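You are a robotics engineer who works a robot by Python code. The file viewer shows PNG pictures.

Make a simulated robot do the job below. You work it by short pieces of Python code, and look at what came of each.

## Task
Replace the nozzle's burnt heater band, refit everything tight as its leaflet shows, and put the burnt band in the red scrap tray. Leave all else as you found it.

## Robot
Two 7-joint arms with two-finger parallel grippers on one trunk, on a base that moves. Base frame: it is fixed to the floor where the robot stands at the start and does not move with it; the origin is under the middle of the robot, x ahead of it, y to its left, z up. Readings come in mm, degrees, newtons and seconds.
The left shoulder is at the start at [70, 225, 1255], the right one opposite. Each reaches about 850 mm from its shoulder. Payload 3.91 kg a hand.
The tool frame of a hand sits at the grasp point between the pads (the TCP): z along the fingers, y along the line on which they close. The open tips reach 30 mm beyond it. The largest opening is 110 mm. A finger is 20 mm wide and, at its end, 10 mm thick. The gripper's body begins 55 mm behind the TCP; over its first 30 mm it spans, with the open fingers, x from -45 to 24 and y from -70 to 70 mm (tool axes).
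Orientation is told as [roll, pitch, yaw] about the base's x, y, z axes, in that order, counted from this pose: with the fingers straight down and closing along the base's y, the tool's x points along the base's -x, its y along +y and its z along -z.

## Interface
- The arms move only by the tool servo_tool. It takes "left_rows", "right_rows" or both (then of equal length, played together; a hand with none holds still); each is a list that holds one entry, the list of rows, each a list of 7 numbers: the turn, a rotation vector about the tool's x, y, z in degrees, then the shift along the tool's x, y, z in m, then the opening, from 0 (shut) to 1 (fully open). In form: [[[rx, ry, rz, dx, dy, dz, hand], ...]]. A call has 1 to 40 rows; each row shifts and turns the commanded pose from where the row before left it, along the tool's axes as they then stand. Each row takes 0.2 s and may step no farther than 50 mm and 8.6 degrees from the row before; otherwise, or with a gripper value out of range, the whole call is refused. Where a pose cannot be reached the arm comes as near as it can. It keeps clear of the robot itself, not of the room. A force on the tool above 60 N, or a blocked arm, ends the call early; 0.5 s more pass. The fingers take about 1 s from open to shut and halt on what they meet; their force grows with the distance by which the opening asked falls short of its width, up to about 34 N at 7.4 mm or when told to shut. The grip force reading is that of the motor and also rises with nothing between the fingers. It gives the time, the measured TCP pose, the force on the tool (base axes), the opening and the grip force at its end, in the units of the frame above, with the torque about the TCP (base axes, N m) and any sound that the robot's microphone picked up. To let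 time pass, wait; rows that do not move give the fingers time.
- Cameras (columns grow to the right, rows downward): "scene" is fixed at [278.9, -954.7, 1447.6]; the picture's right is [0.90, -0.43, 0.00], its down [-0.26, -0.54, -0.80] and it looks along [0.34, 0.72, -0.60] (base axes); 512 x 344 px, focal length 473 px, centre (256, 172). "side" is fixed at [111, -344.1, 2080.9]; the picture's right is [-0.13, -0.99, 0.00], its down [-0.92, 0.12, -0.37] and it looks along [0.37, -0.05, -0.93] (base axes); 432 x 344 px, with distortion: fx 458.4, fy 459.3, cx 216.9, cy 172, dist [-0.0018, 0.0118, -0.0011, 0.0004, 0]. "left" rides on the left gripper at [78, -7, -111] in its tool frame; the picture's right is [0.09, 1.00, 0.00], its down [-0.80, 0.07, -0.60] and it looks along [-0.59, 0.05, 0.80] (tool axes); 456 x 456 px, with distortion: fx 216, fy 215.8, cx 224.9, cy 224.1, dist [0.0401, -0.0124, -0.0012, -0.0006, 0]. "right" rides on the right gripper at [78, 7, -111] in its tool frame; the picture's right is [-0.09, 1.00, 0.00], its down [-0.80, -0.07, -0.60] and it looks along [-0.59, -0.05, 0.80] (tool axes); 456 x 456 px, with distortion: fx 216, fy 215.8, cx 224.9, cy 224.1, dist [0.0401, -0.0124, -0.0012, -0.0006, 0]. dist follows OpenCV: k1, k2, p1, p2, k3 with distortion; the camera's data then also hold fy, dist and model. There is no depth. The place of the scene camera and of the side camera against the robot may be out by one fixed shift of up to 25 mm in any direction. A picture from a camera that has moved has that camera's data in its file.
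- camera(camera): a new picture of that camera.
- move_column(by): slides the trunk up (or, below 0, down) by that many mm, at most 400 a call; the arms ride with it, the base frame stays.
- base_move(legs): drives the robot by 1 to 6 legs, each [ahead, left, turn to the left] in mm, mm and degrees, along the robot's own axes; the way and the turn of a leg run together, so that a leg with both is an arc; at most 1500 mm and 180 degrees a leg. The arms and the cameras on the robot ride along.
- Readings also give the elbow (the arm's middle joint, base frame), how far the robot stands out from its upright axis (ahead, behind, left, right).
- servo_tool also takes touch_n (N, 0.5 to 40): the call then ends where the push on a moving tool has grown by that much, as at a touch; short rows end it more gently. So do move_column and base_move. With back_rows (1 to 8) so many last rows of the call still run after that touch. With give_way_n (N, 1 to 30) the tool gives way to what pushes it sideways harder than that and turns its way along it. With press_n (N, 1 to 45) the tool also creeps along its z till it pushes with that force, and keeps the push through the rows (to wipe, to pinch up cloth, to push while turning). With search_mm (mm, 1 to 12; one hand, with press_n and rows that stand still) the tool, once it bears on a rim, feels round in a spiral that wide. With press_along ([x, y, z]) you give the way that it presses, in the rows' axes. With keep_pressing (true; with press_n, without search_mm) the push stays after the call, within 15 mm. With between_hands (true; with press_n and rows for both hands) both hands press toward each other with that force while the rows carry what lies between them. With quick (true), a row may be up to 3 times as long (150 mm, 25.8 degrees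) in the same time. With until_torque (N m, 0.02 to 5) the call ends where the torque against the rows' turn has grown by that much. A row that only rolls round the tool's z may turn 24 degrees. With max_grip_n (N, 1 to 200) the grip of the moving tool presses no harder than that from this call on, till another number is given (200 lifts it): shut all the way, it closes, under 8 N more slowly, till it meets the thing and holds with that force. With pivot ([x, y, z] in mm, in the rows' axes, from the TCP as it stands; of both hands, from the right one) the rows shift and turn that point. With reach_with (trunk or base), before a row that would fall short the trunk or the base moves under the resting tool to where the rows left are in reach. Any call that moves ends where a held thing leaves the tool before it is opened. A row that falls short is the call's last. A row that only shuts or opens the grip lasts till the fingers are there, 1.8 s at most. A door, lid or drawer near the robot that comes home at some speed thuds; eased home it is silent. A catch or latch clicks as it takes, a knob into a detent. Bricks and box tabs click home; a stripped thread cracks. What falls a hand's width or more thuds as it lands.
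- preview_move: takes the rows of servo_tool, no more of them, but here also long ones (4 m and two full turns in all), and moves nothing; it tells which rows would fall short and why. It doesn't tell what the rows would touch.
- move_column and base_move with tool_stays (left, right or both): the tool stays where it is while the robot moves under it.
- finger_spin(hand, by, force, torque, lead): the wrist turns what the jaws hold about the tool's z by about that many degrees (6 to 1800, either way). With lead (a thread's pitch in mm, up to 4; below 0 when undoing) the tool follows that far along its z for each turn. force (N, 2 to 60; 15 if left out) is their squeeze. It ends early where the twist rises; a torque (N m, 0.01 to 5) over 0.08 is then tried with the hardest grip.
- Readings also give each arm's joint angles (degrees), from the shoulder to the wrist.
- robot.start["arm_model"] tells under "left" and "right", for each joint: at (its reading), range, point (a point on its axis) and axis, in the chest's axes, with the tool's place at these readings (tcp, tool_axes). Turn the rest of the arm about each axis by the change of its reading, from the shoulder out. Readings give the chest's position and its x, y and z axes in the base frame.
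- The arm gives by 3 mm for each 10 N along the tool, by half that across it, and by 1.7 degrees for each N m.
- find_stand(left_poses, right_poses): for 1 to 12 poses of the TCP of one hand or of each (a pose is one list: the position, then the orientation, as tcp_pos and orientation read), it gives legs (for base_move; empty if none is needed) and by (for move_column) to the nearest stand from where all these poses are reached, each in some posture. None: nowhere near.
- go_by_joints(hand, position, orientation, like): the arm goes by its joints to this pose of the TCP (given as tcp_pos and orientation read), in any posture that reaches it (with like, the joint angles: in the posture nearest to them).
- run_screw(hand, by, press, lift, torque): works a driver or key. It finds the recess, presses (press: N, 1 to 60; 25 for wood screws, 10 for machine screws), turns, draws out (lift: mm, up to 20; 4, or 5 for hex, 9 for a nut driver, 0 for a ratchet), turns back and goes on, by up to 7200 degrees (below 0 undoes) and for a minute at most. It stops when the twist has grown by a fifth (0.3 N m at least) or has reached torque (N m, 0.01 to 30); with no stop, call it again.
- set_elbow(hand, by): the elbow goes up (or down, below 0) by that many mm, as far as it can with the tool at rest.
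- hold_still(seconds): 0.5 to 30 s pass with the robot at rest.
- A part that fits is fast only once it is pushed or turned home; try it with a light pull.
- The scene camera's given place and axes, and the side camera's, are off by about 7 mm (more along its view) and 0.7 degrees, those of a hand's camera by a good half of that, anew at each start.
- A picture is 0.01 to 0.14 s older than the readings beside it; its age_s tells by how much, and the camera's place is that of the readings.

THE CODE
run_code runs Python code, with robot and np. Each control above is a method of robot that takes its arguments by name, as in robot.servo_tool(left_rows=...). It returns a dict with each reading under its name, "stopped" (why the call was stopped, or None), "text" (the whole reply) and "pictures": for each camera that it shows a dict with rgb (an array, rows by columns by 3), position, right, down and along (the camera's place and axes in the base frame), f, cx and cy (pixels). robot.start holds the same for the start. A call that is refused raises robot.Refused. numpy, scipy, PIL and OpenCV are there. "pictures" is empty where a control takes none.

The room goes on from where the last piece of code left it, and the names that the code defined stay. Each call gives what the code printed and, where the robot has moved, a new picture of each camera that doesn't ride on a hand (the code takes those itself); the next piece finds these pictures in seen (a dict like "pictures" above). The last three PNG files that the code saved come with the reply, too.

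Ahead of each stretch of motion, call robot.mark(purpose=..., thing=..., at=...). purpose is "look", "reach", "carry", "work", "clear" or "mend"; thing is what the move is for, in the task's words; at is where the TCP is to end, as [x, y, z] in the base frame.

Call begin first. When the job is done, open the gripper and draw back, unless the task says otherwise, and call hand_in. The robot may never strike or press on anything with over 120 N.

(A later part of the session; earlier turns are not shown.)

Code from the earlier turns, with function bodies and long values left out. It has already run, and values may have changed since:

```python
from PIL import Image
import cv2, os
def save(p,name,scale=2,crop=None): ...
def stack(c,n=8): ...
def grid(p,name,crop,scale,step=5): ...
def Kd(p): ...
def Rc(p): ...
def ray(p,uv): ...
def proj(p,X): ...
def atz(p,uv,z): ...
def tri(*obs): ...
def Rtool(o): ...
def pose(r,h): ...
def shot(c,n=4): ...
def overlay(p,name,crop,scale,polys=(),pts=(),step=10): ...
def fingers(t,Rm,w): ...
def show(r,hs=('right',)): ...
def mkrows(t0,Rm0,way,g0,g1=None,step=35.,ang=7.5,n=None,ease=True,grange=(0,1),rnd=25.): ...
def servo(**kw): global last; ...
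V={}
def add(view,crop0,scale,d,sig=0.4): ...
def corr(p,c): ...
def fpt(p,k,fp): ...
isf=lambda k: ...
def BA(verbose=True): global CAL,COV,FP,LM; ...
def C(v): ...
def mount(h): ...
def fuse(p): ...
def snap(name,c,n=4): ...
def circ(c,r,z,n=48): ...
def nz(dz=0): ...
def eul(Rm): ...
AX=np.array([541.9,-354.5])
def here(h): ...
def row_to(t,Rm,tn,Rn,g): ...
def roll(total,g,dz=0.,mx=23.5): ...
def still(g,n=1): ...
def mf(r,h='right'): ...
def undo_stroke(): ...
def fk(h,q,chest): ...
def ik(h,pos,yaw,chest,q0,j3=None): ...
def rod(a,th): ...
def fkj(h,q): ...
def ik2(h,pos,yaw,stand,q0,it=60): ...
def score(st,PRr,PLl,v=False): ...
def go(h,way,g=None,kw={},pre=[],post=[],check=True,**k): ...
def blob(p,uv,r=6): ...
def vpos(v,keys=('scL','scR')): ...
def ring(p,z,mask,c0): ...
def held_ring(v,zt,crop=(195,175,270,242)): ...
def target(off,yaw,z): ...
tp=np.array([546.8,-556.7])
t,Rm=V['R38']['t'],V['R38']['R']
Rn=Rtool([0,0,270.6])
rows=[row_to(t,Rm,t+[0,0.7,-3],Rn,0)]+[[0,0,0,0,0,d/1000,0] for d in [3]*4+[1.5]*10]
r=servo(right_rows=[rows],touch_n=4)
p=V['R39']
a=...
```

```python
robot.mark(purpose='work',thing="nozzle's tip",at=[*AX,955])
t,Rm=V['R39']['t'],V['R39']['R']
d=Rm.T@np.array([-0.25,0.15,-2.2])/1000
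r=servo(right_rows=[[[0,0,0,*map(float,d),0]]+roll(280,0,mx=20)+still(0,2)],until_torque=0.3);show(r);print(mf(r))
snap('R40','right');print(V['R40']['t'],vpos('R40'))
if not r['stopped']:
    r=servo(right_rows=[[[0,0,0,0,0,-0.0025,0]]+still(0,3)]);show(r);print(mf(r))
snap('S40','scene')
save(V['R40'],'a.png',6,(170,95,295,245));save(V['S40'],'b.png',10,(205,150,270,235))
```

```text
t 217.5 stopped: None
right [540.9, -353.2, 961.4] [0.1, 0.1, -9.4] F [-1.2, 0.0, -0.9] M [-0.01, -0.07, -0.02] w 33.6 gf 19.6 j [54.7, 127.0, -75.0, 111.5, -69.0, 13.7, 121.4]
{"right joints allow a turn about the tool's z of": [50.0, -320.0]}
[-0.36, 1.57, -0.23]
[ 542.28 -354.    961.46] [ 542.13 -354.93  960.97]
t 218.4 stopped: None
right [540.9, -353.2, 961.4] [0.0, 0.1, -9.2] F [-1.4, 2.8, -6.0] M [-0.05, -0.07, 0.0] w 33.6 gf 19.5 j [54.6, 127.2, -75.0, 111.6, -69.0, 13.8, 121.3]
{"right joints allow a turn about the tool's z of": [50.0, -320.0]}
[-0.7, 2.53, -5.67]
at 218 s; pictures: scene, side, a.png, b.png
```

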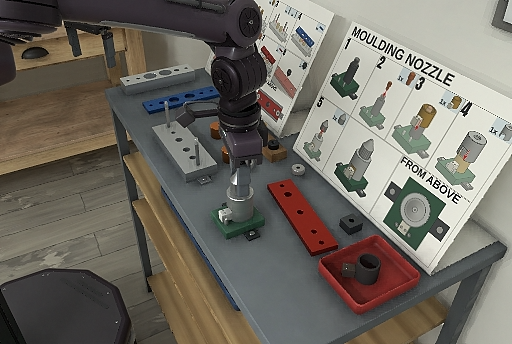

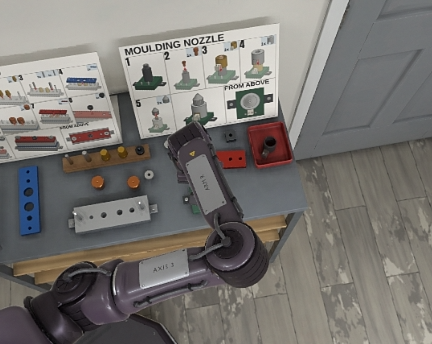

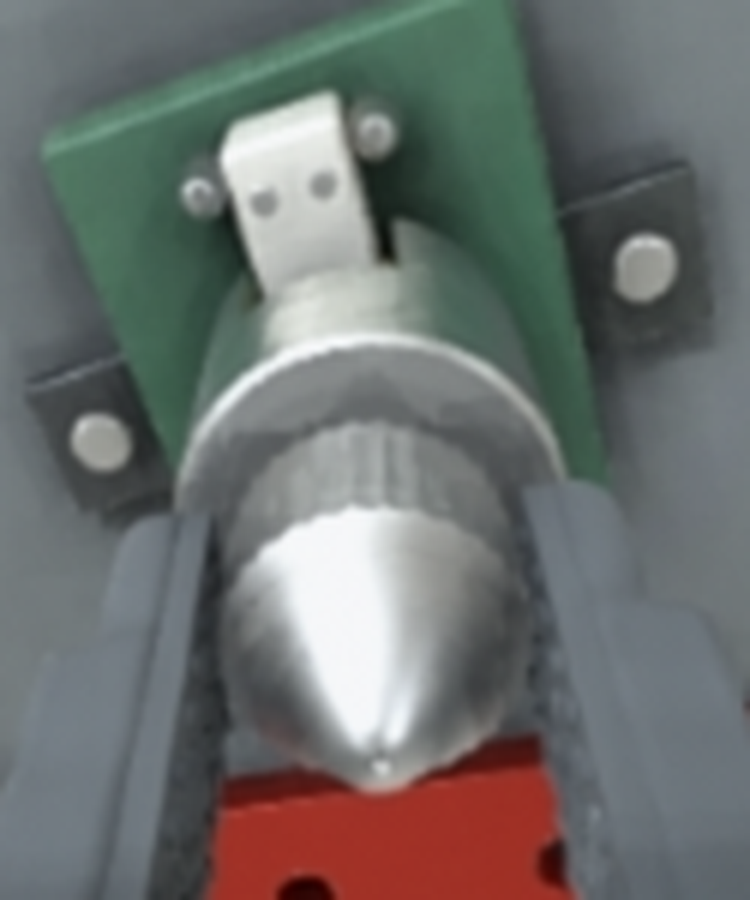

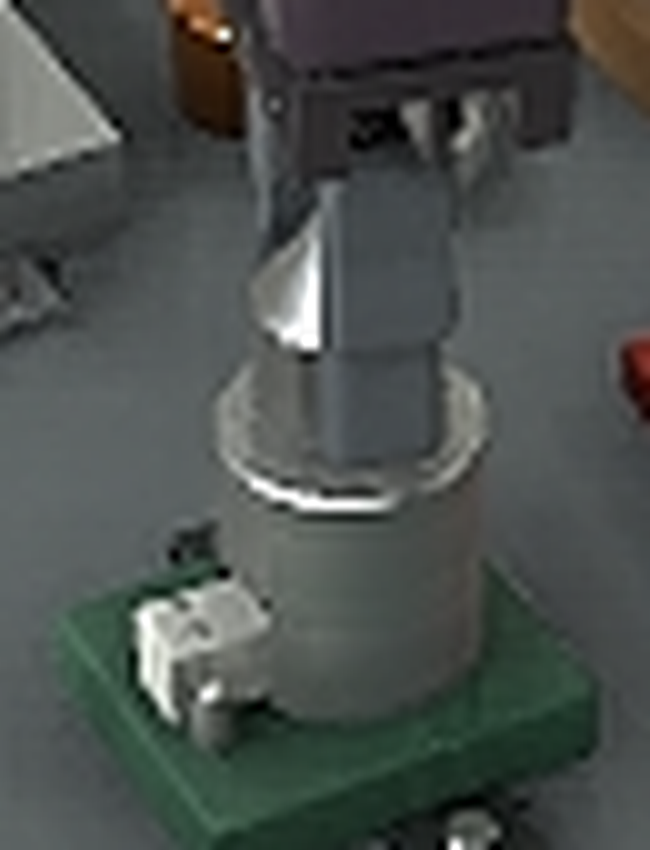

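```python
def tight_stroke(dz0=0.,ang=280,mx=23.5,tq=0.3,back=280,gn=22):
    pre=still(0.40)+([[0,0,0,0,0,dz0/1000,0.40]] if dz0 else [])
    r=servo(right_rows=[pre+roll(-back,0.40)+still(0)],max_grip_n=gn)
    if r['stopped']: show(r);return r
    r=servo(right_rows=[[[0,0,0,0,0,0.00117*ang/280,0]]+roll(ang,0,mx=mx)+still(0,2)],until_torque=tq);show(r);print(mf(r));return r
for i in range(3):
    r=tight_stroke(2.8 if i==0 else 0.)
    snap('R41_%d'%i,'right');print(V['R41_%d'%i]['t'])
    if r['stopped']:break
snap('S41','scene')
save(V['R41_%d'%i],'a.png',6,(170,95,295,245))
a=np.hstack([np.asarray(Image.fromarray(V[k]['rgb']).crop((215,160,265,215)).resize((650,715),Image.BICUBIC)) for k in('S3','S41')]);Image.fromarray(a).save('b.png')
```

```text
t 227.1 stopped: None
right [542.6, -354.4, 957.6] [-0.1, 0.1, -9.3] F [0.7, 2.0, 0.4] M [0.14, 0.16, 0.01] w 32.6 gf 19.2 j [54.4, 127.1, -75.2, 111.6, -68.7, 13.6, 121.4]
{"right joints allow a turn about the tool's z of": [50.0, -320.0]}
[0.28, 2.2, 0.3]
[ 543.   -355.05  957.86]
t 235.2 stopped: None
right [541.1, -354.2, 957.2] [-0.1, 0.0, -9.2] F [1.9, 1.7, -0.3] M [-0.03, -0.04, -0.04] w 33.5 gf 19.8 j [55.2, 127.0, -76.0, 111.6, -68.5, 13.1, 121.3]
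{"right joints allow a turn about the tool's z of": [50.0, -320.0]}
[1.24, 1.36, -0.31]
[ 542.52 -354.21  956.87]
t 243.5 stopped: None
right [541.7, -354.6, 954.2] [0.0, 0.0, -9.5] F [-0.2, 3.4, 0.5] M [-0.11, -0.06, 0.05] w 33.4 gf 19.4 j [55.1, 126.7, -76.3, 111.4, -68.3, 13.0, 121.5]
{"right joints allow a turn about the tool's z of": [50.0, -320.0]}
[0.39, 2.82, 0.25]
[ 542.17 -354.24  954.7 ]
at 244 s; pictures: scene, side, a.png, b.png
```

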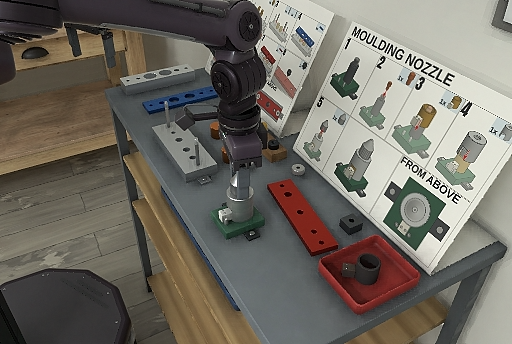

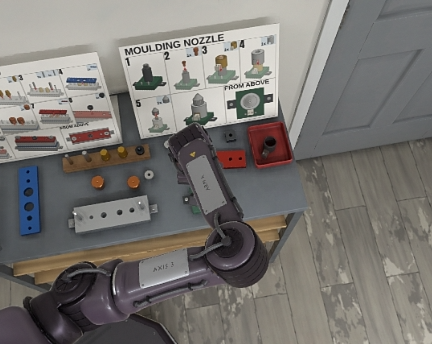

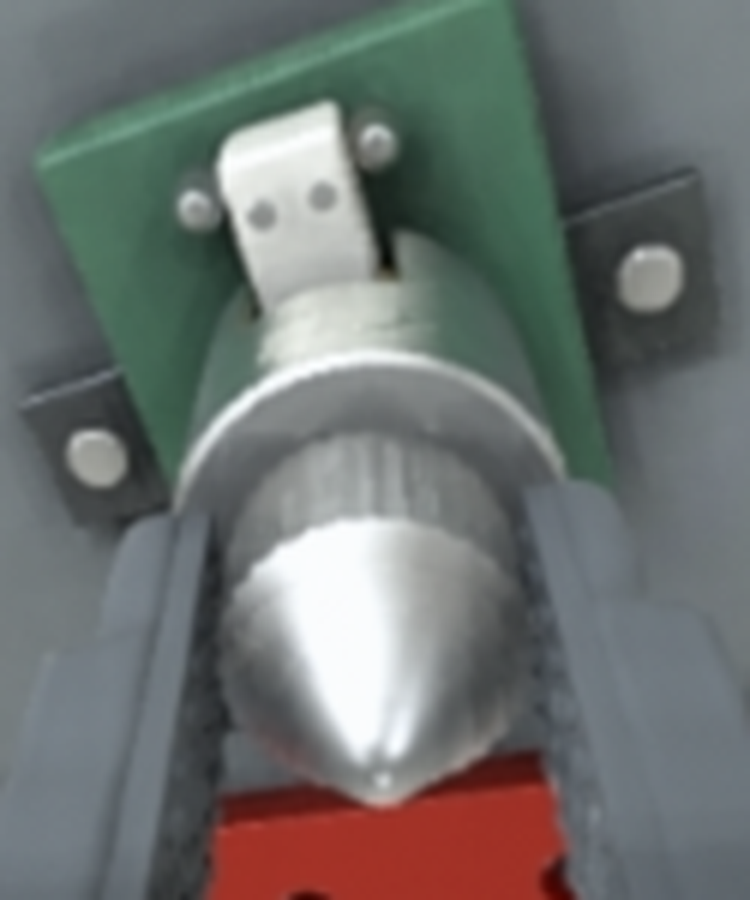

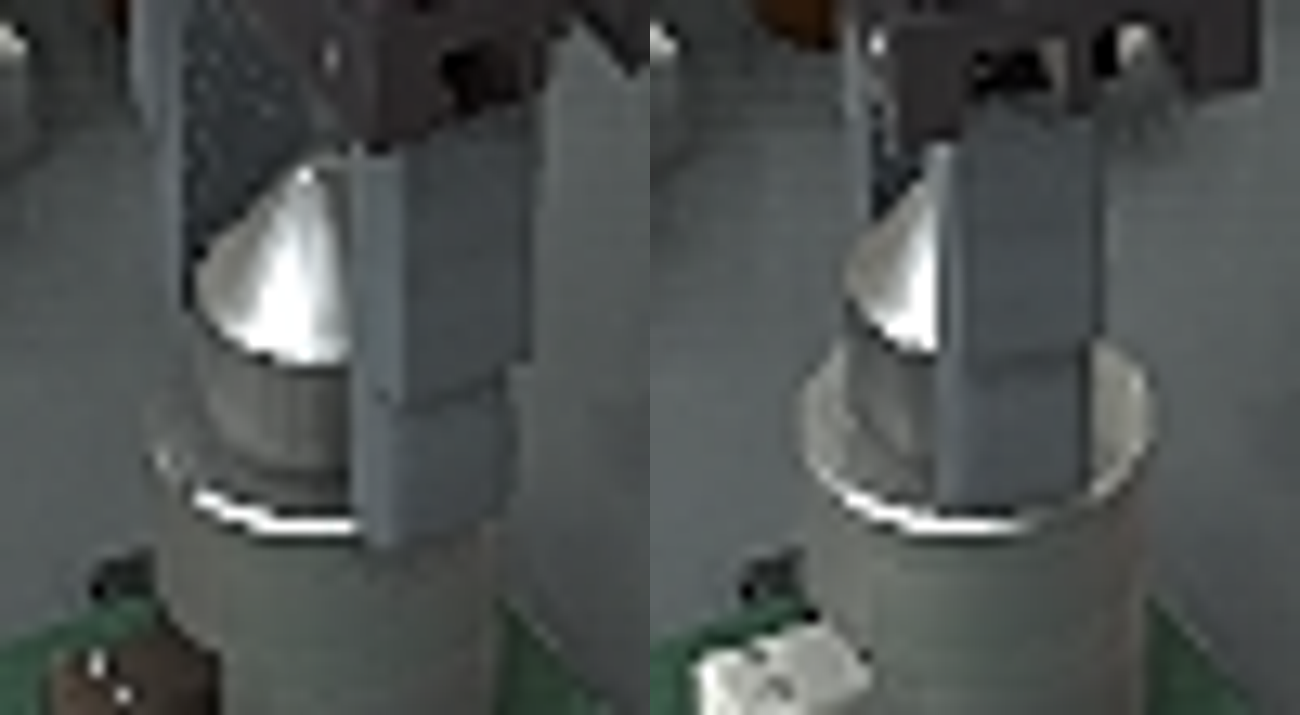

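```python
for i in range(2):
    r=tight_stroke(-0.8,mx=14,tq=0.3)
    snap('R42_%d'%i,'right');print(V['R42_%d'%i]['t'])
    if r['stopped']:break
snap('S42','scene')
save(V['R42_%d'%i],'a.png',6,(170,95,295,245))
a=np.hstack([np.asarray(Image.fromarray(V[k]['rgb']).crop((215,160,265,215)).resize((650,715),Image.BICUBIC)) for k in('S3','S42')]);Image.fromarray(a).save('b.png')
```

```text
t 253.4 stopped: None
right [542.6, -353.5, 954.8] [0.0, 0.2, -9.2] F [0.3, 2.4, -0.2] M [0.11, 0.16, -0.02] w 32.7 gf 18.7 j [55.4, 126.7, -76.1, 111.4, -68.8, 13.0, 121.2]
{"right joints allow a turn about the tool's z of": [50.0, -320.0]}
[0.28, 2.31, 0.26]
[ 542.99 -353.82  954.67]
t 260.2 stopped: stopped in row 8 (right hand): the torque grew by the amount asked; the commanded pose is now the measured one
right [541.9, -353.8, 954.1] [0.0, -0.5, -154.0] F [-0.4, 1.5, 0.4] M [-0.1, 0.04, -0.27] w 32.6 gf 19.1 j [22.6, 134.6, -67.6, 114.6, -41.6, 23.4, -83.6]
{"right joints allow a turn about the tool's z of": [270.0, -100.0], 'stopped in row 8 (right hand)': 'the torque grew by the amount asked; the commanded pose is now the measured one'}
None
[ 542.11 -353.84  954.74]
at 260 s; pictures: scene, side, a.png, b.png
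```

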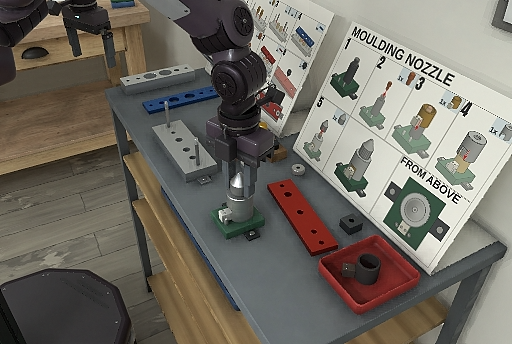

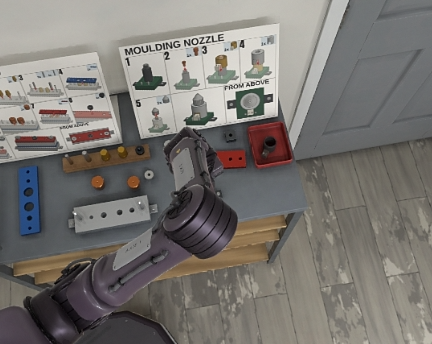

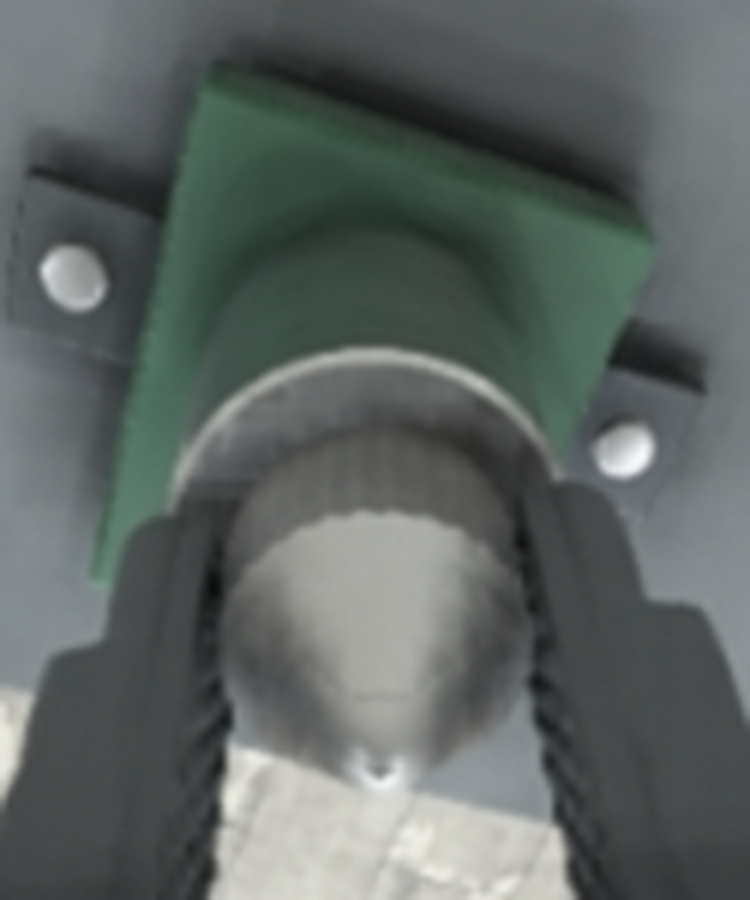

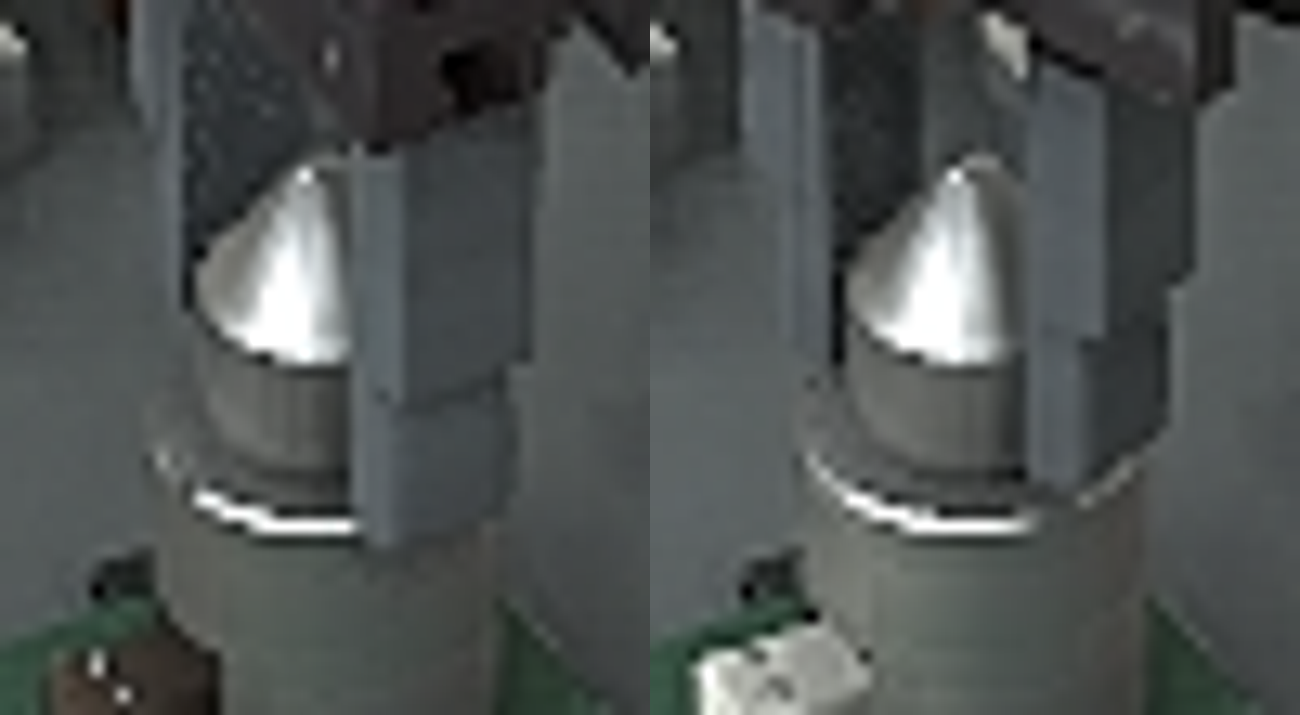

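```python
r=servo(right_rows=[still(0,3)],max_grip_n=200);show(r)
snap('R43','right')
r=servo(right_rows=[[[0,0,1.2,0,0,0,0]]*25+still(0,2)],until_torque=0.85);show(r);print([l for l in r['text'].split('\n') if 'sound' in l or 'heard' in l])
snap('R44','right');snap('S44','scene')
a=np.hstack([np.asarray(Image.fromarray(V[k]['rgb']).crop((170,110,295,235)).resize((750,750),Image.BICUBIC)) for k in('R43','R44')]);Image.fromarray(a).save('a.png')
```

```text
t 260.8 stopped: None
right [541.9, -353.8, 954.1] [0.0, -0.4, -154.0] F [0.1, -1.1, 0.9] M [0.16, 0.45, 0.05] w 32.5 gf 33.8 j [22.6, 134.6, -67.6, 114.7, -41.6, 23.3, -83.5]
{"right joints allow a turn about the tool's z of": [270.0, -100.0]}
t 268.7 stopped: None
right [542.3, -353.7, 954.1] [0.0, -0.1, 176.5] F [1.0, -1.2, 0.5] M [-0.03, -0.01, 0.24] w 33.1 gf 33.9 j [27.6, 133.2, -68.5, 114.3, -46.2, 22.0, -56.0]
{"right joints allow a turn about the tool's z of": [240.0, -130.0]}
[]
at 269 s; pictures: scene, side, a.png
```

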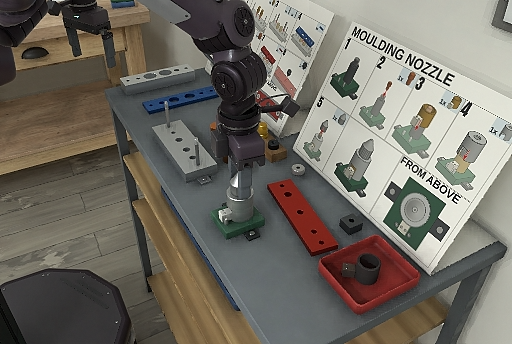

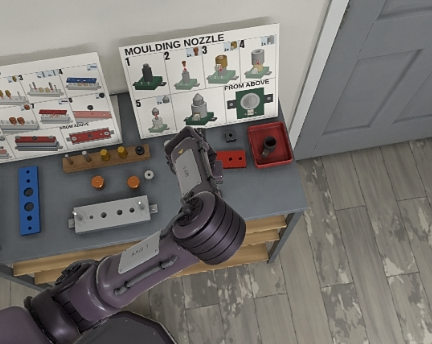

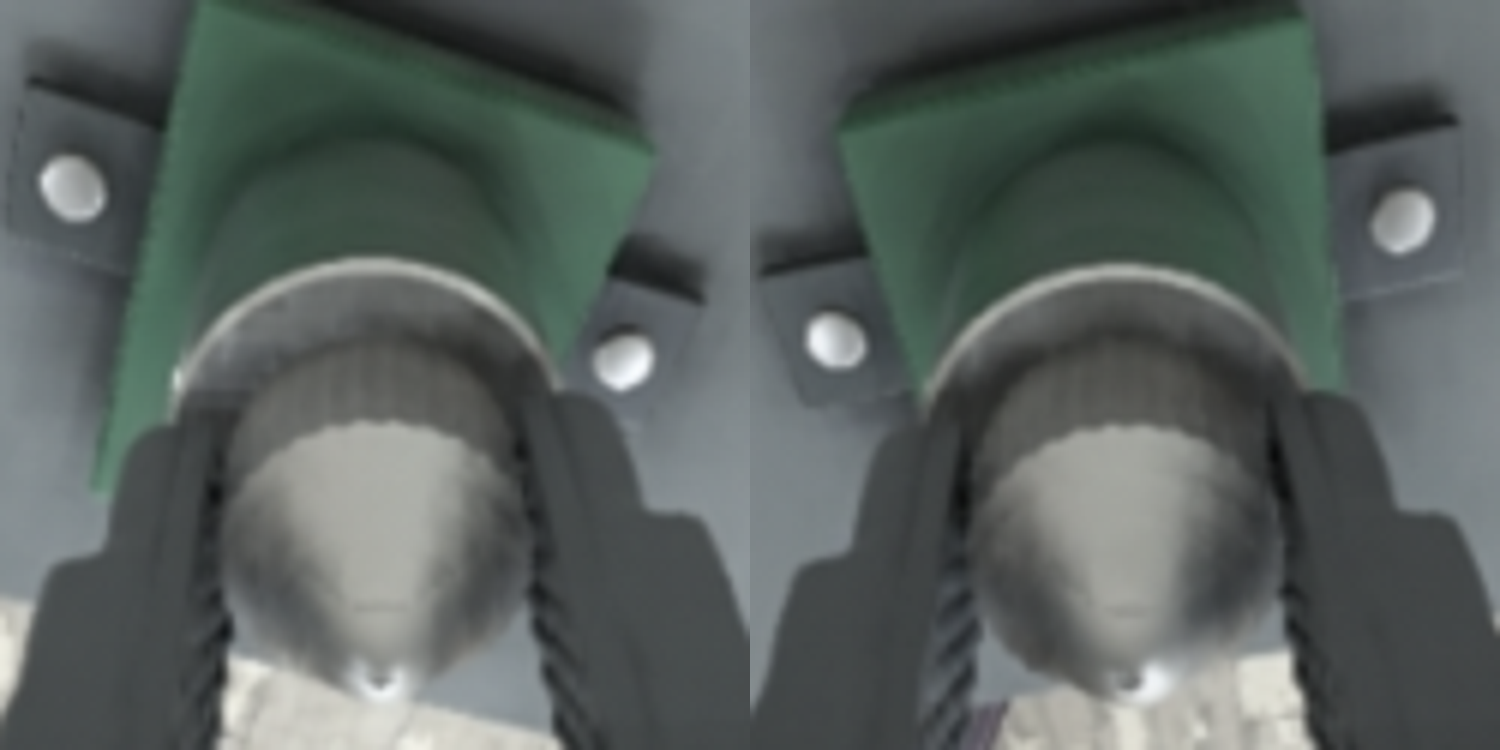

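```python
def knurl(v,z0=926,z1=940):
    p=C(v);g=p['rgb'].astype(np.float32).mean(2);t=V[v]['t'];Rm=V[v]['R']
    an=np.arange(-50,50.1,0.25);zs=np.arange(z0,z1,0.5);out=[]
    for z in zs:
        X=t+np.c_[16.8*np.cos(np.radians(an)),16.8*np.sin(np.radians(an)),np.full(len(an),t[2]-z)]@Rm.T
        uv=proj(p,X).astype(np.float32);out.append(cv2.remap(g,uv[None,:,0],uv[None,:,1],cv2.INTER_CUBIC)[0])
    return an,np.array(out)
from scipy.ndimage import gaussian_filter1d as gf
ims=[]
for v in['R3','R41_2','R42_0','R42_1','R43','R44']:
    an,o=knurl(v);pr=o.mean(0);hp=pr-gf(pr,20)
    Ns=np.arange(20,70);F=np.array([np.sum(hp*np.hanning(len(an))*np.exp(-1j*n*np.radians(an))) for n in Ns]);k=np.abs(F).argmax()
    print(v,round(eul(V[v]['R'])[2],1),Ns[k],np.abs(F[k]).round(),{n:round(np.degrees(np.angle(F[list(Ns).index(n)]))/n,1) for n in(32,36,40)})
    ims.append(np.clip(128+(o-gf(o,20,axis=1))*14,0,255))
Image.fromarray(np.vstack(ims).astype(np.uint8)).resize((1203,840),Image.BICUBIC).save('a.png')
a=np.hstack([np.asarray(Image.fromarray(V[k]['rgb']).crop((222,165,256,205)).resize((476,560),Image.BICUBIC)) for k in('S3','S42','S44')]);Image.fromarray(a).save('b.png')
for k in('S0','S3','S42','S44'):
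    g=V[k]['rgb'].astype(float).mean(2); print(k,g[184:190,235:239].mean(1).round(),g[192:202,235:239].mean(1).round())
```

```text
R3 3.5 26 419.0 {32: np.float64(1.3), 36: np.float64(0.4), 40: np.float64(-0.0)}
R41_2 -9.5 35 537.0 {32: np.float64(-0.7), 36: np.float64(-1.5), 40: np.float64(-1.6)}
R42_0 -9.3 29 539.0 {32: np.float64(1.3), 36: np.float64(0.4), 40: np.float64(0.2)}
R42_1 -154.0 32 200.0 {32: np.float64(2.1), 36: np.float64(2.1), 40: np.float64(2.4)}
R43 -154.0 32 203.0 {32: np.float64(2.1), 36: np.float64(2.1), 40: np.float64(2.5)}
R44 176.5 33 152.0 {32: np.float64(2.1), 36: np.float64(1.9), 40: np.float64(-3.6)}
S0 [255. 255. 254. 168.  80.  93.] [ 94.  92.  95.  87.  59.  78.  81.  83. 255.  50.]
S3 [255. 255. 254. 166.  72.  88.] [ 90.  88.  95.  88.  58.  75.  81.  79. 255.  50.]
S42 [255. 255. 254. 174.  89.  97.] [ 97.  95.  99.  90.  60.  78.  76. 103. 255.  65.]
S44 [207. 206. 207. 122.  80.  84.] [ 87.  89.  92.  85.  61.  85.  76. 109. 255.  65.]
at 269 s; pictures: a.png, b.png
```

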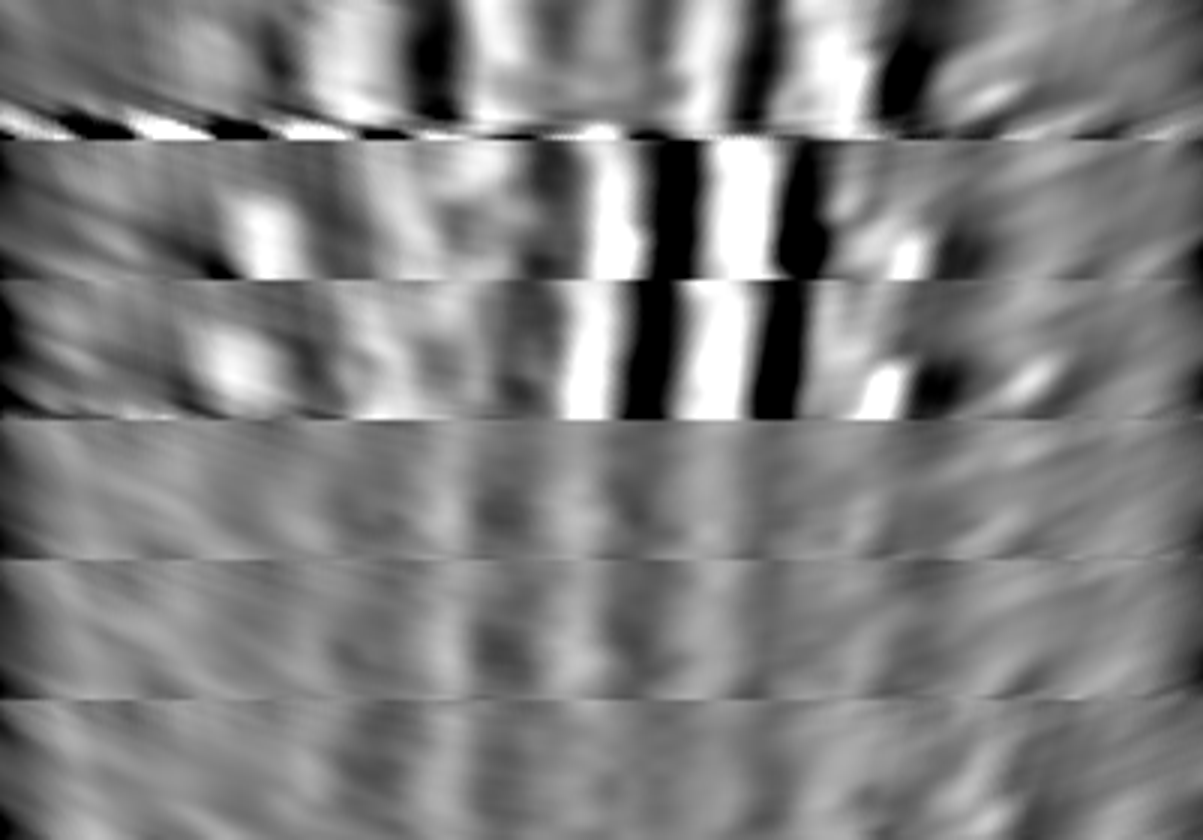

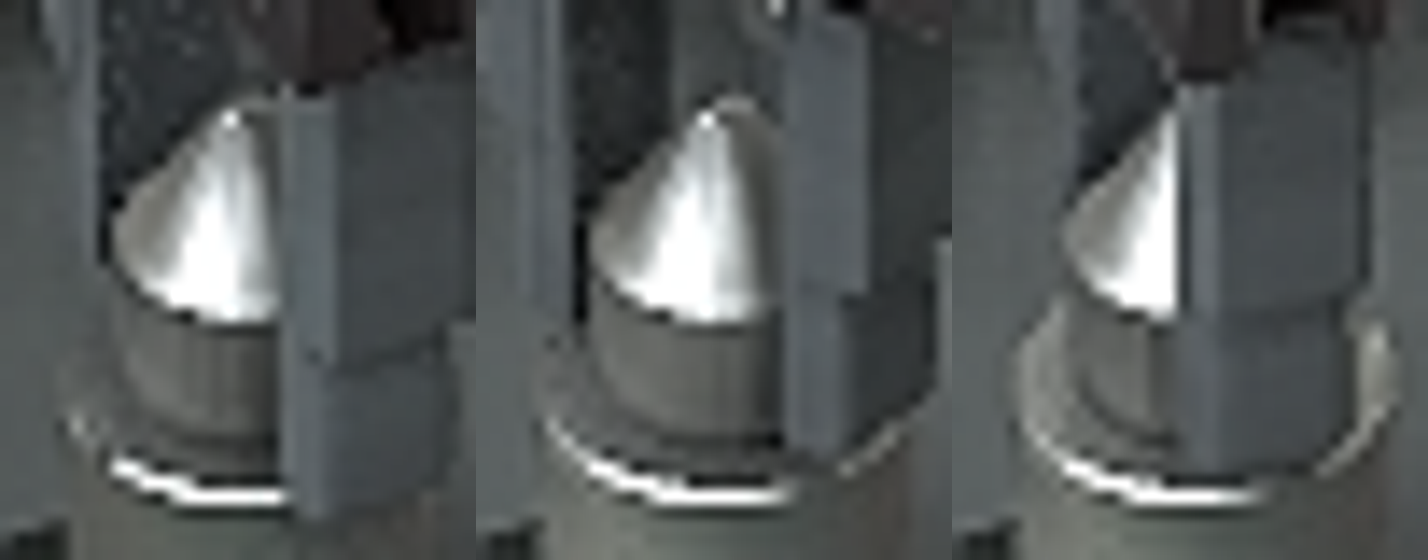

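```python
r=servo(right_rows=[[[0,0,1.85,0,0,0,0]]*3],until_torque=0.7);show(r)
snap('R45','right',8)
ims=[]
for v in['R43','R44','R45']:
    an,o=knurl(v);pr=o.mean(0);hp=pr-gf(pr,20)
    F=np.sum(hp*np.hanning(len(an))*np.exp(-1j*32*np.radians(an)));print(v,round(eul(V[v]['R'])[2],1),abs(F),np.degrees(np.angle(F))/32)
    ims.append(np.clip(128+(o-gf(o,20,axis=1))*25,0,255))
Image.fromarray(np.vstack(ims).astype(np.uint8)).resize((1203,420),Image.BICUBIC).save('b.png')
a=np.vstack([np.asarray(Image.fromarray(V[k]['rgb']).crop((200,160,265,195)).resize((1040,420),Image.BICUBIC)) for k in('R43','R44','R45')]);Image.fromarray(np.clip((a.astype(float)-40)*2,0,255).astype(np.uint8)).save('a.png')
```

```text
t 269.8 stopped: None
right [542.2, -353.4, 955.5] [0.1, -0.1, 171.4] F [1.1, -0.4, 1.0] M [-0.3, 0.02, 0.23] w 32.4 gf 33.2 j [28.5, 133.0, -68.8, 114.2, -46.8, 21.7, -51.2]
{"right joints allow a turn about the tool's z of": [230.0, -140.0]}
R43 -154.0 203.24742242482444 2.120818268542136
R44 176.5 149.77997872904433 2.135276765685493
R45 171.4 143.88476352031654 -4.126314837131997
at 270 s; pictures: scene, side, b.png, a.png
```

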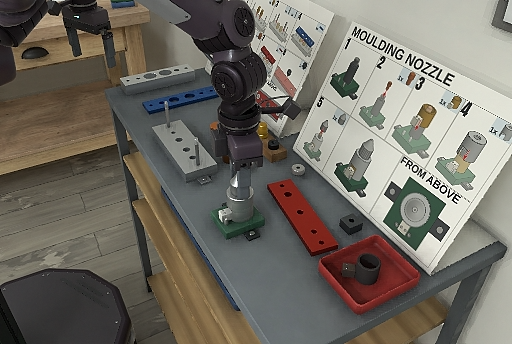

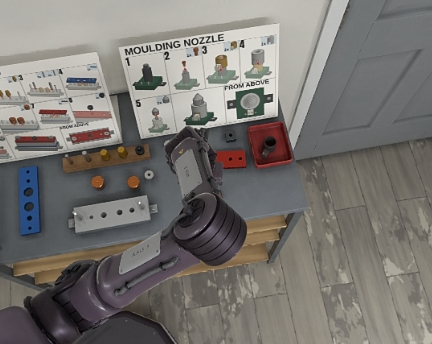

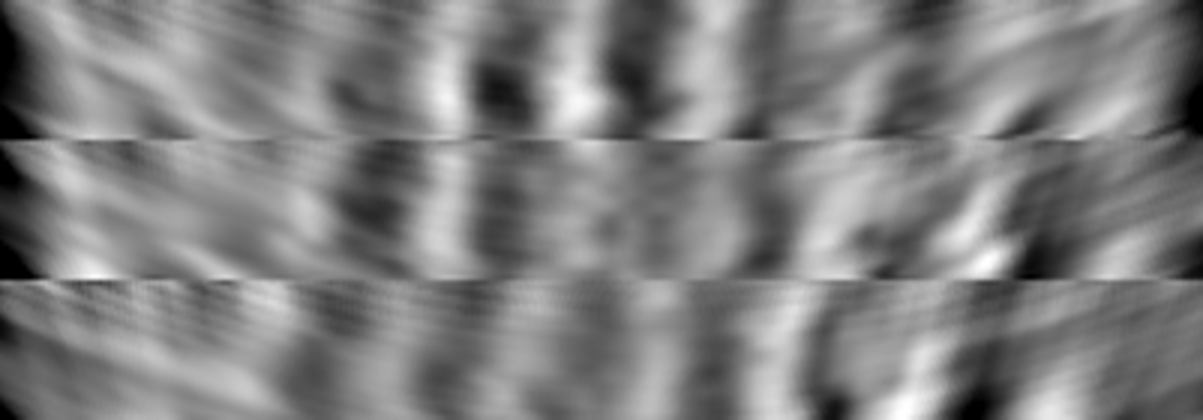

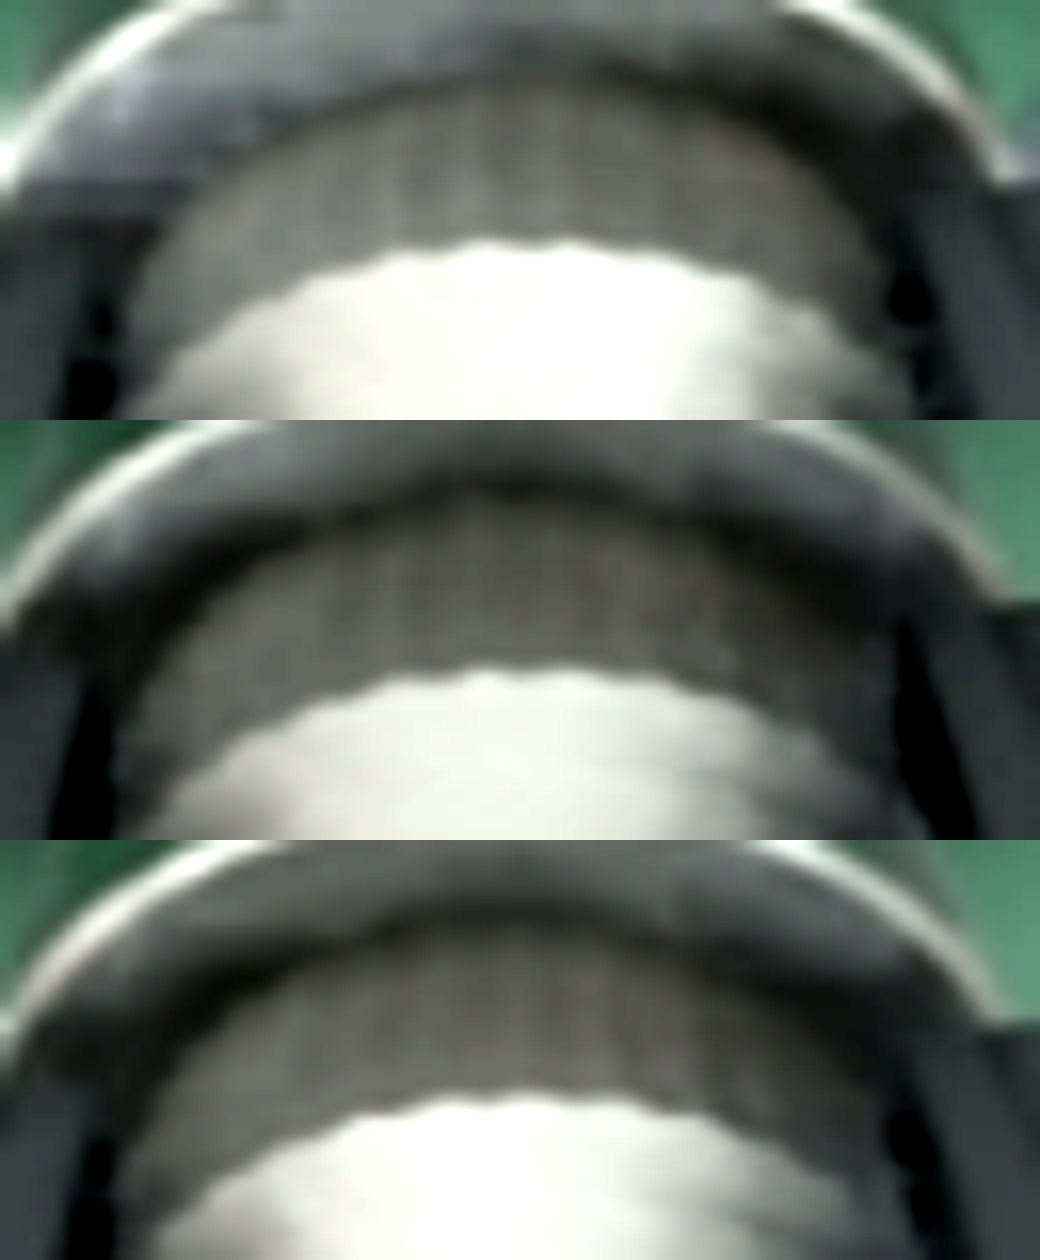

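```python
for i in range(2):
    r=robot.hold_still(seconds=0.5);last=r;show(r)
```

```text
t 270.3 stopped: None
right [542.2, -353.4, 955.5] [0.1, -0.1, 171.3] F [2.0, 0.7, 0.6] M [-0.41, -0.11, 0.05] w 32.4 gf 34.0 j [28.5, 133.0, -68.8, 114.2, -46.9, 21.7, -51.2]
t 270.8 stopped: None
right [542.2, -353.4, 955.5] [0.2, -0.1, 171.2] F [2.3, -0.3, 0.0] M [-0.25, -0.13, 0.16] w 32.4 gf 33.3 j [28.5, 133.0, -68.7, 114.2, -46.9, 21.7, -51.0]
at 271 s; pictures: scene, side
```

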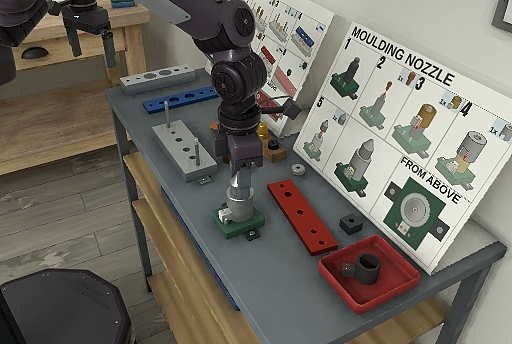

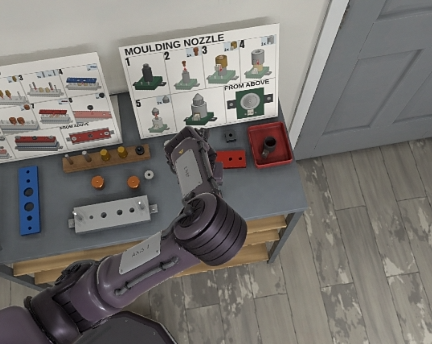

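```python
r=robot.finger_spin(hand='right',by=40,force=34,torque=0.6,lead=1.5);last=r;show(r)
print([l for l in r['text'].split('\n') if not l.startswith(('left_','right_'))])
snap('R46','right',8);snap('S46','scene',8)
for v in['R43','R44','R45','R46']:
    an,o=knurl(v);pr=o.mean(0);hp=pr-gf(pr,20)
    F=np.sum(hp*np.hanning(len(an))*np.exp(-1j*32*np.radians(an)));y=eul(V[v]['R'])[2];ph=np.degrees(np.angle(F))/32;print(v,round(y,1),abs(F),ph,'knurl in base frame',(y+ph)%11.25)
save(V['R46'],'a.png',6,(170,95,295,245))
a=np.hstack([np.asarray(Image.fromarray(V[k]['rgb']).crop((205,160,270,245)).resize((650,850),Image.BICUBIC)) for k in('S3','S46')]);Image.fromarray(a).save('b.png')
```

```text
t 276.0 stopped: None
right [542.7, -355.1, 954.9] [-0.7, -0.4, 130.7] F [-0.2, 0.7, -0.1] M [0.04, -0.02, 0.02] w 50.2 gf 0.1 j [31.5, 132.4, -69.9, 113.6, -48.6, 21.7, -11.9]
{'fingers rolled': 40.0, 'strokes': 1}
['t: 276.0', 'trunk travel left (down, up): [-714.0, 226.0]', 'robot x, y, heading: [68.2, 39.9, 32.1]', 'stands out: [419.0, 265.0, 312.0, 690.0]', 'chest position: [72.5, 40.1, 1218.5]', 'chest axes: [[0.8461, 0.5329, -0.0025], [-0.5329, 0.8461, 0.0024], [0.0034, -0.0007, 1.0]]', 'fingers rolled: 40.0', 'strokes: 1']
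R43 -154.0 203.24742242482444 2.120818268542136 knurl in base frame 5.636086407965877
R44 176.5 149.77997872904433 2.135276765685493 knurl in base frame 9.843310636474996
R45 171.4 143.88476352031654 -4.126314837131997 knurl in base frame 9.776045611882608
R46 130.6 139.35618302573764 1.4960532116819725 knurl in base frame 8.382424068250629
at 276 s; pictures: scene, side, a.png, b.png
```

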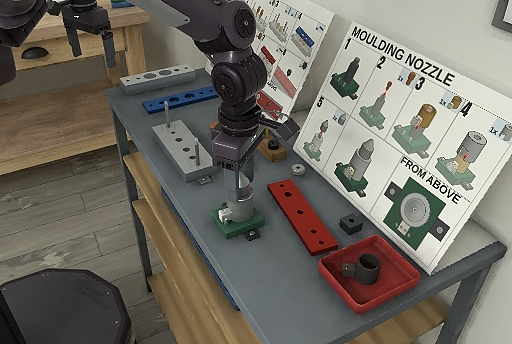

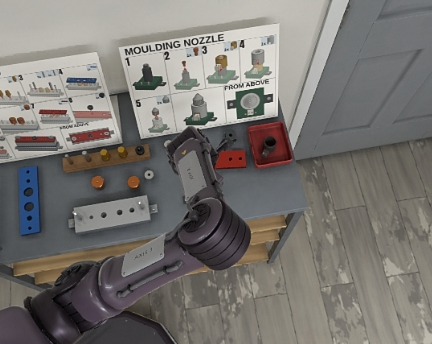

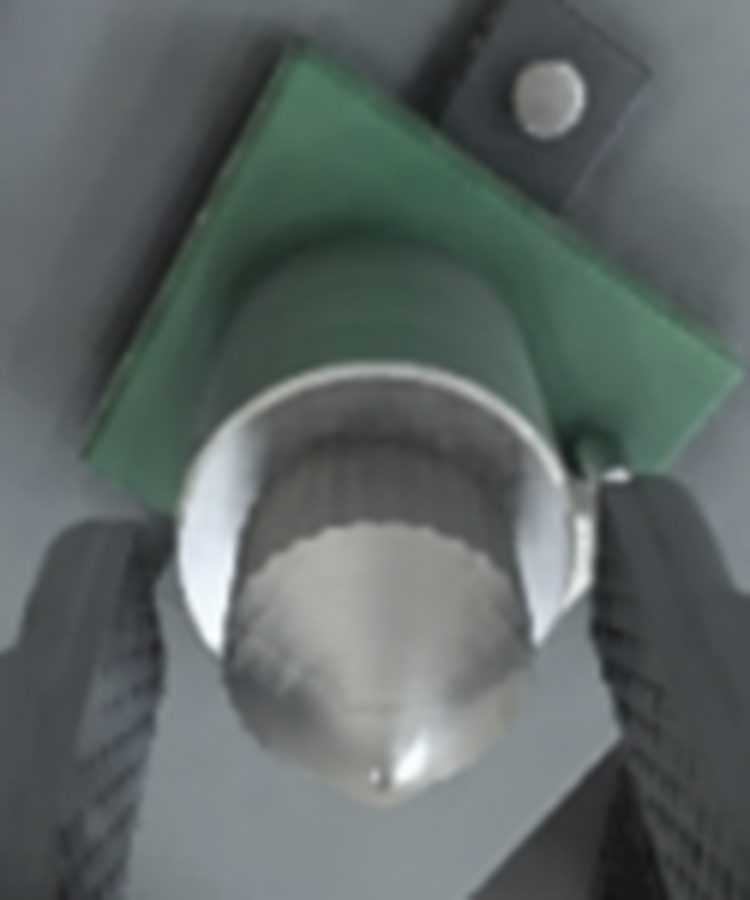

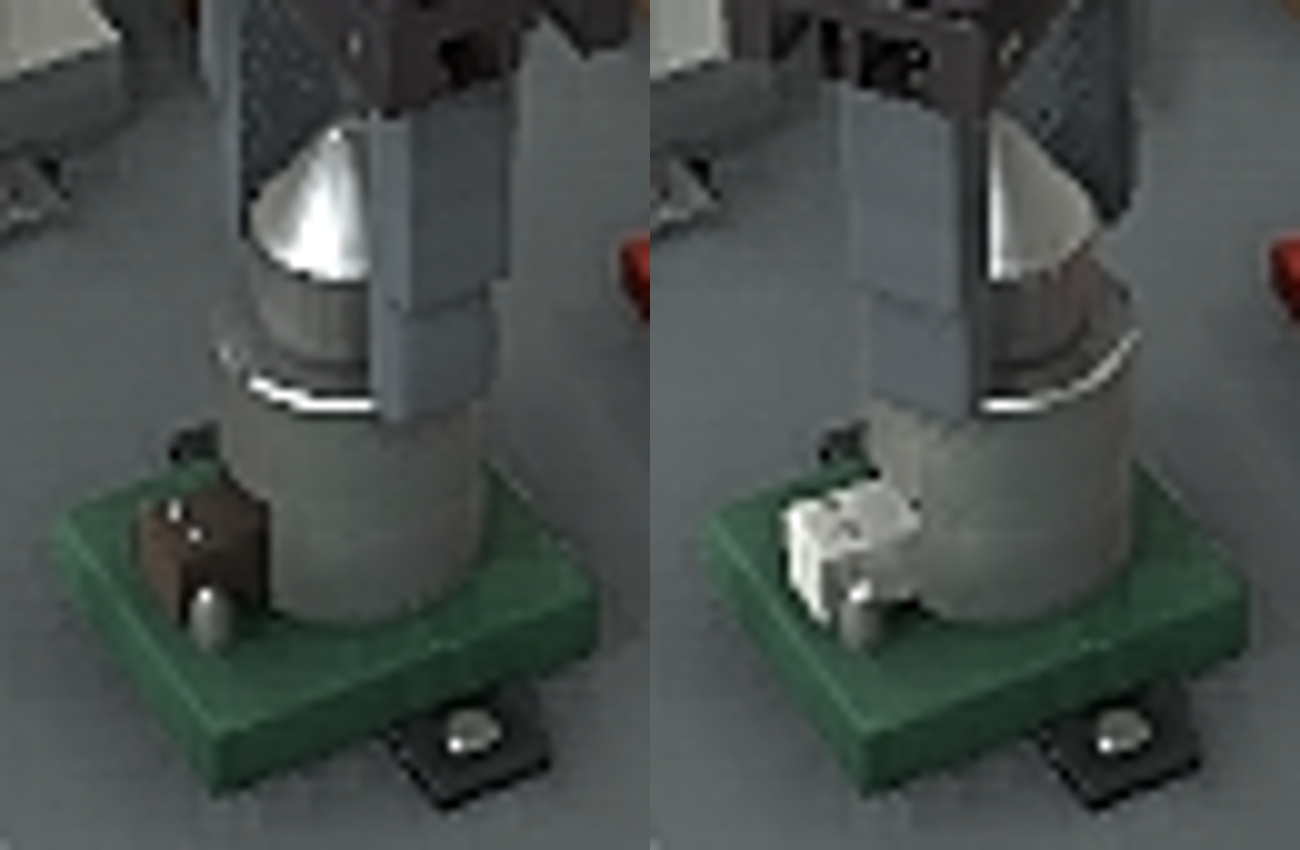

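```python
robot.mark(purpose='clear',thing="nozzle",at=[450,-420,1050])
t,Rm=here('right')
r=go('right',[([t[0],t[1],1020],130.7),([450,-420,1050],130.7)],g=1.0,step=28,rnd=16,grange=(0.3,1))
snap('S47','scene',12);snap('D47','side',12);snap('R47','right')
a=np.hstack([np.asarray(Image.fromarray(V[k]['rgb']).crop((205,160,270,245)).resize((650,850),Image.BICUBIC)) for k in('S0','S47')]);Image.fromarray(a).save('a.png')
a=np.vstack([np.asarray(Image.fromarray(V[k]['rgb']).crop((0,110,310,250)).resize((1240,560),Image.BICUBIC)) for k in('D0','D47')]);Image.fromarray(a).save('b.png')
save(V['S47'],'c.png',3)
g0=V['S0']['rgb'].astype(np.float32).mean(2);g1=V['S47']['rgb'].astype(np.float32).mean(2)
print(g0[169:176,236:243].round());print(g1[169:176,236:243].round());print(g0[184:190,232:246].round());print(g1[184:190,232:246].round())
```

```text
t 278.4 stopped: None
right [450.3, -419.7, 1050.7] [0.2, -0.3, 130.8] F [0.5, -1.0, 0.2] M [-0.03, -0.01, -0.01] w 109.9 gf 0.0 j [63.0, 146.9, -71.5, 113.1, -83.6, 21.7, -37.6]
{"right joints allow a turn about the tool's z of": [0.0, 0.0]}
[[ 75.  74.  71.  70.  71.  63.  63.]
 [ 77.  71.  65.  64.  66.  60.  63.]
 [ 76.  63.  79.  69.  84.  48.  61.]
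 [ 67.  82. 143. 138. 156. 141.  46.]
 [ 83. 128. 255. 111. 117. 133. 114.]
 [116. 161. 168. 170. 126. 125. 137.]
 [123. 171. 174. 180. 131. 120. 129.]]
[[ 78.  78.  73.  71.  74.  65.  68.]
 [ 81.  77.  70.  67.  69.  63.  68.]
 [ 82.  70.  55.  70.  84.  54.  67.]
 [ 74.  78. 135. 143. 149. 132.  51.]
 [ 79. 130. 255. 104. 110. 126. 109.]
 [106. 178. 172. 172. 118. 119. 132.]
 [124. 186. 182. 183. 124. 114. 122.]]
[[162. 165. 209. 255. 255. 255. 255. 204. 184. 144. 135. 122. 119. 125.]
 [169. 219. 255. 255. 255. 255. 255. 200. 185. 145. 139. 123. 131. 137.]
 [ 67. 126. 255. 255. 255. 255. 251. 229. 214. 170. 158. 145. 134.  98.]
 [ 90.  81.  70.  53. 165. 205. 250. 202. 197. 139. 119.  78.  77.  59.]
 [ 95.  94.  96.  90.  83.  84.  64.  78.  65.  89.  68.  82.  80.  67.]
 [ 97.  97.  99.  99.  92.  92.  89.  96.  82.  79.  77.  72.  65.  68.]]
[[183. 189. 229. 255. 255. 255. 255. 208. 175. 150. 127. 122. 125. 108.]
 [190. 248. 255. 255. 255. 255. 254. 203. 172. 155. 125. 124. 130. 122.]
 [ 79. 125. 255. 255. 255. 255. 255. 235. 205. 171. 148. 145. 127. 112.]
 [ 85.  82.  58.  67. 178. 144. 179. 210. 160. 164. 100.  86.  59.  86.]
 [ 91.  90.  91.  93.  87.  70.  87.  68.  86.  67.  92.  80.  70.  67.]
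 [ 95.  92.  96.  92.  92.  88.  89.  83.  84.  77.  75.  70.  73.  68.]]
at 278 s; pictures: scene, side, a.png, b.png, c.png
```

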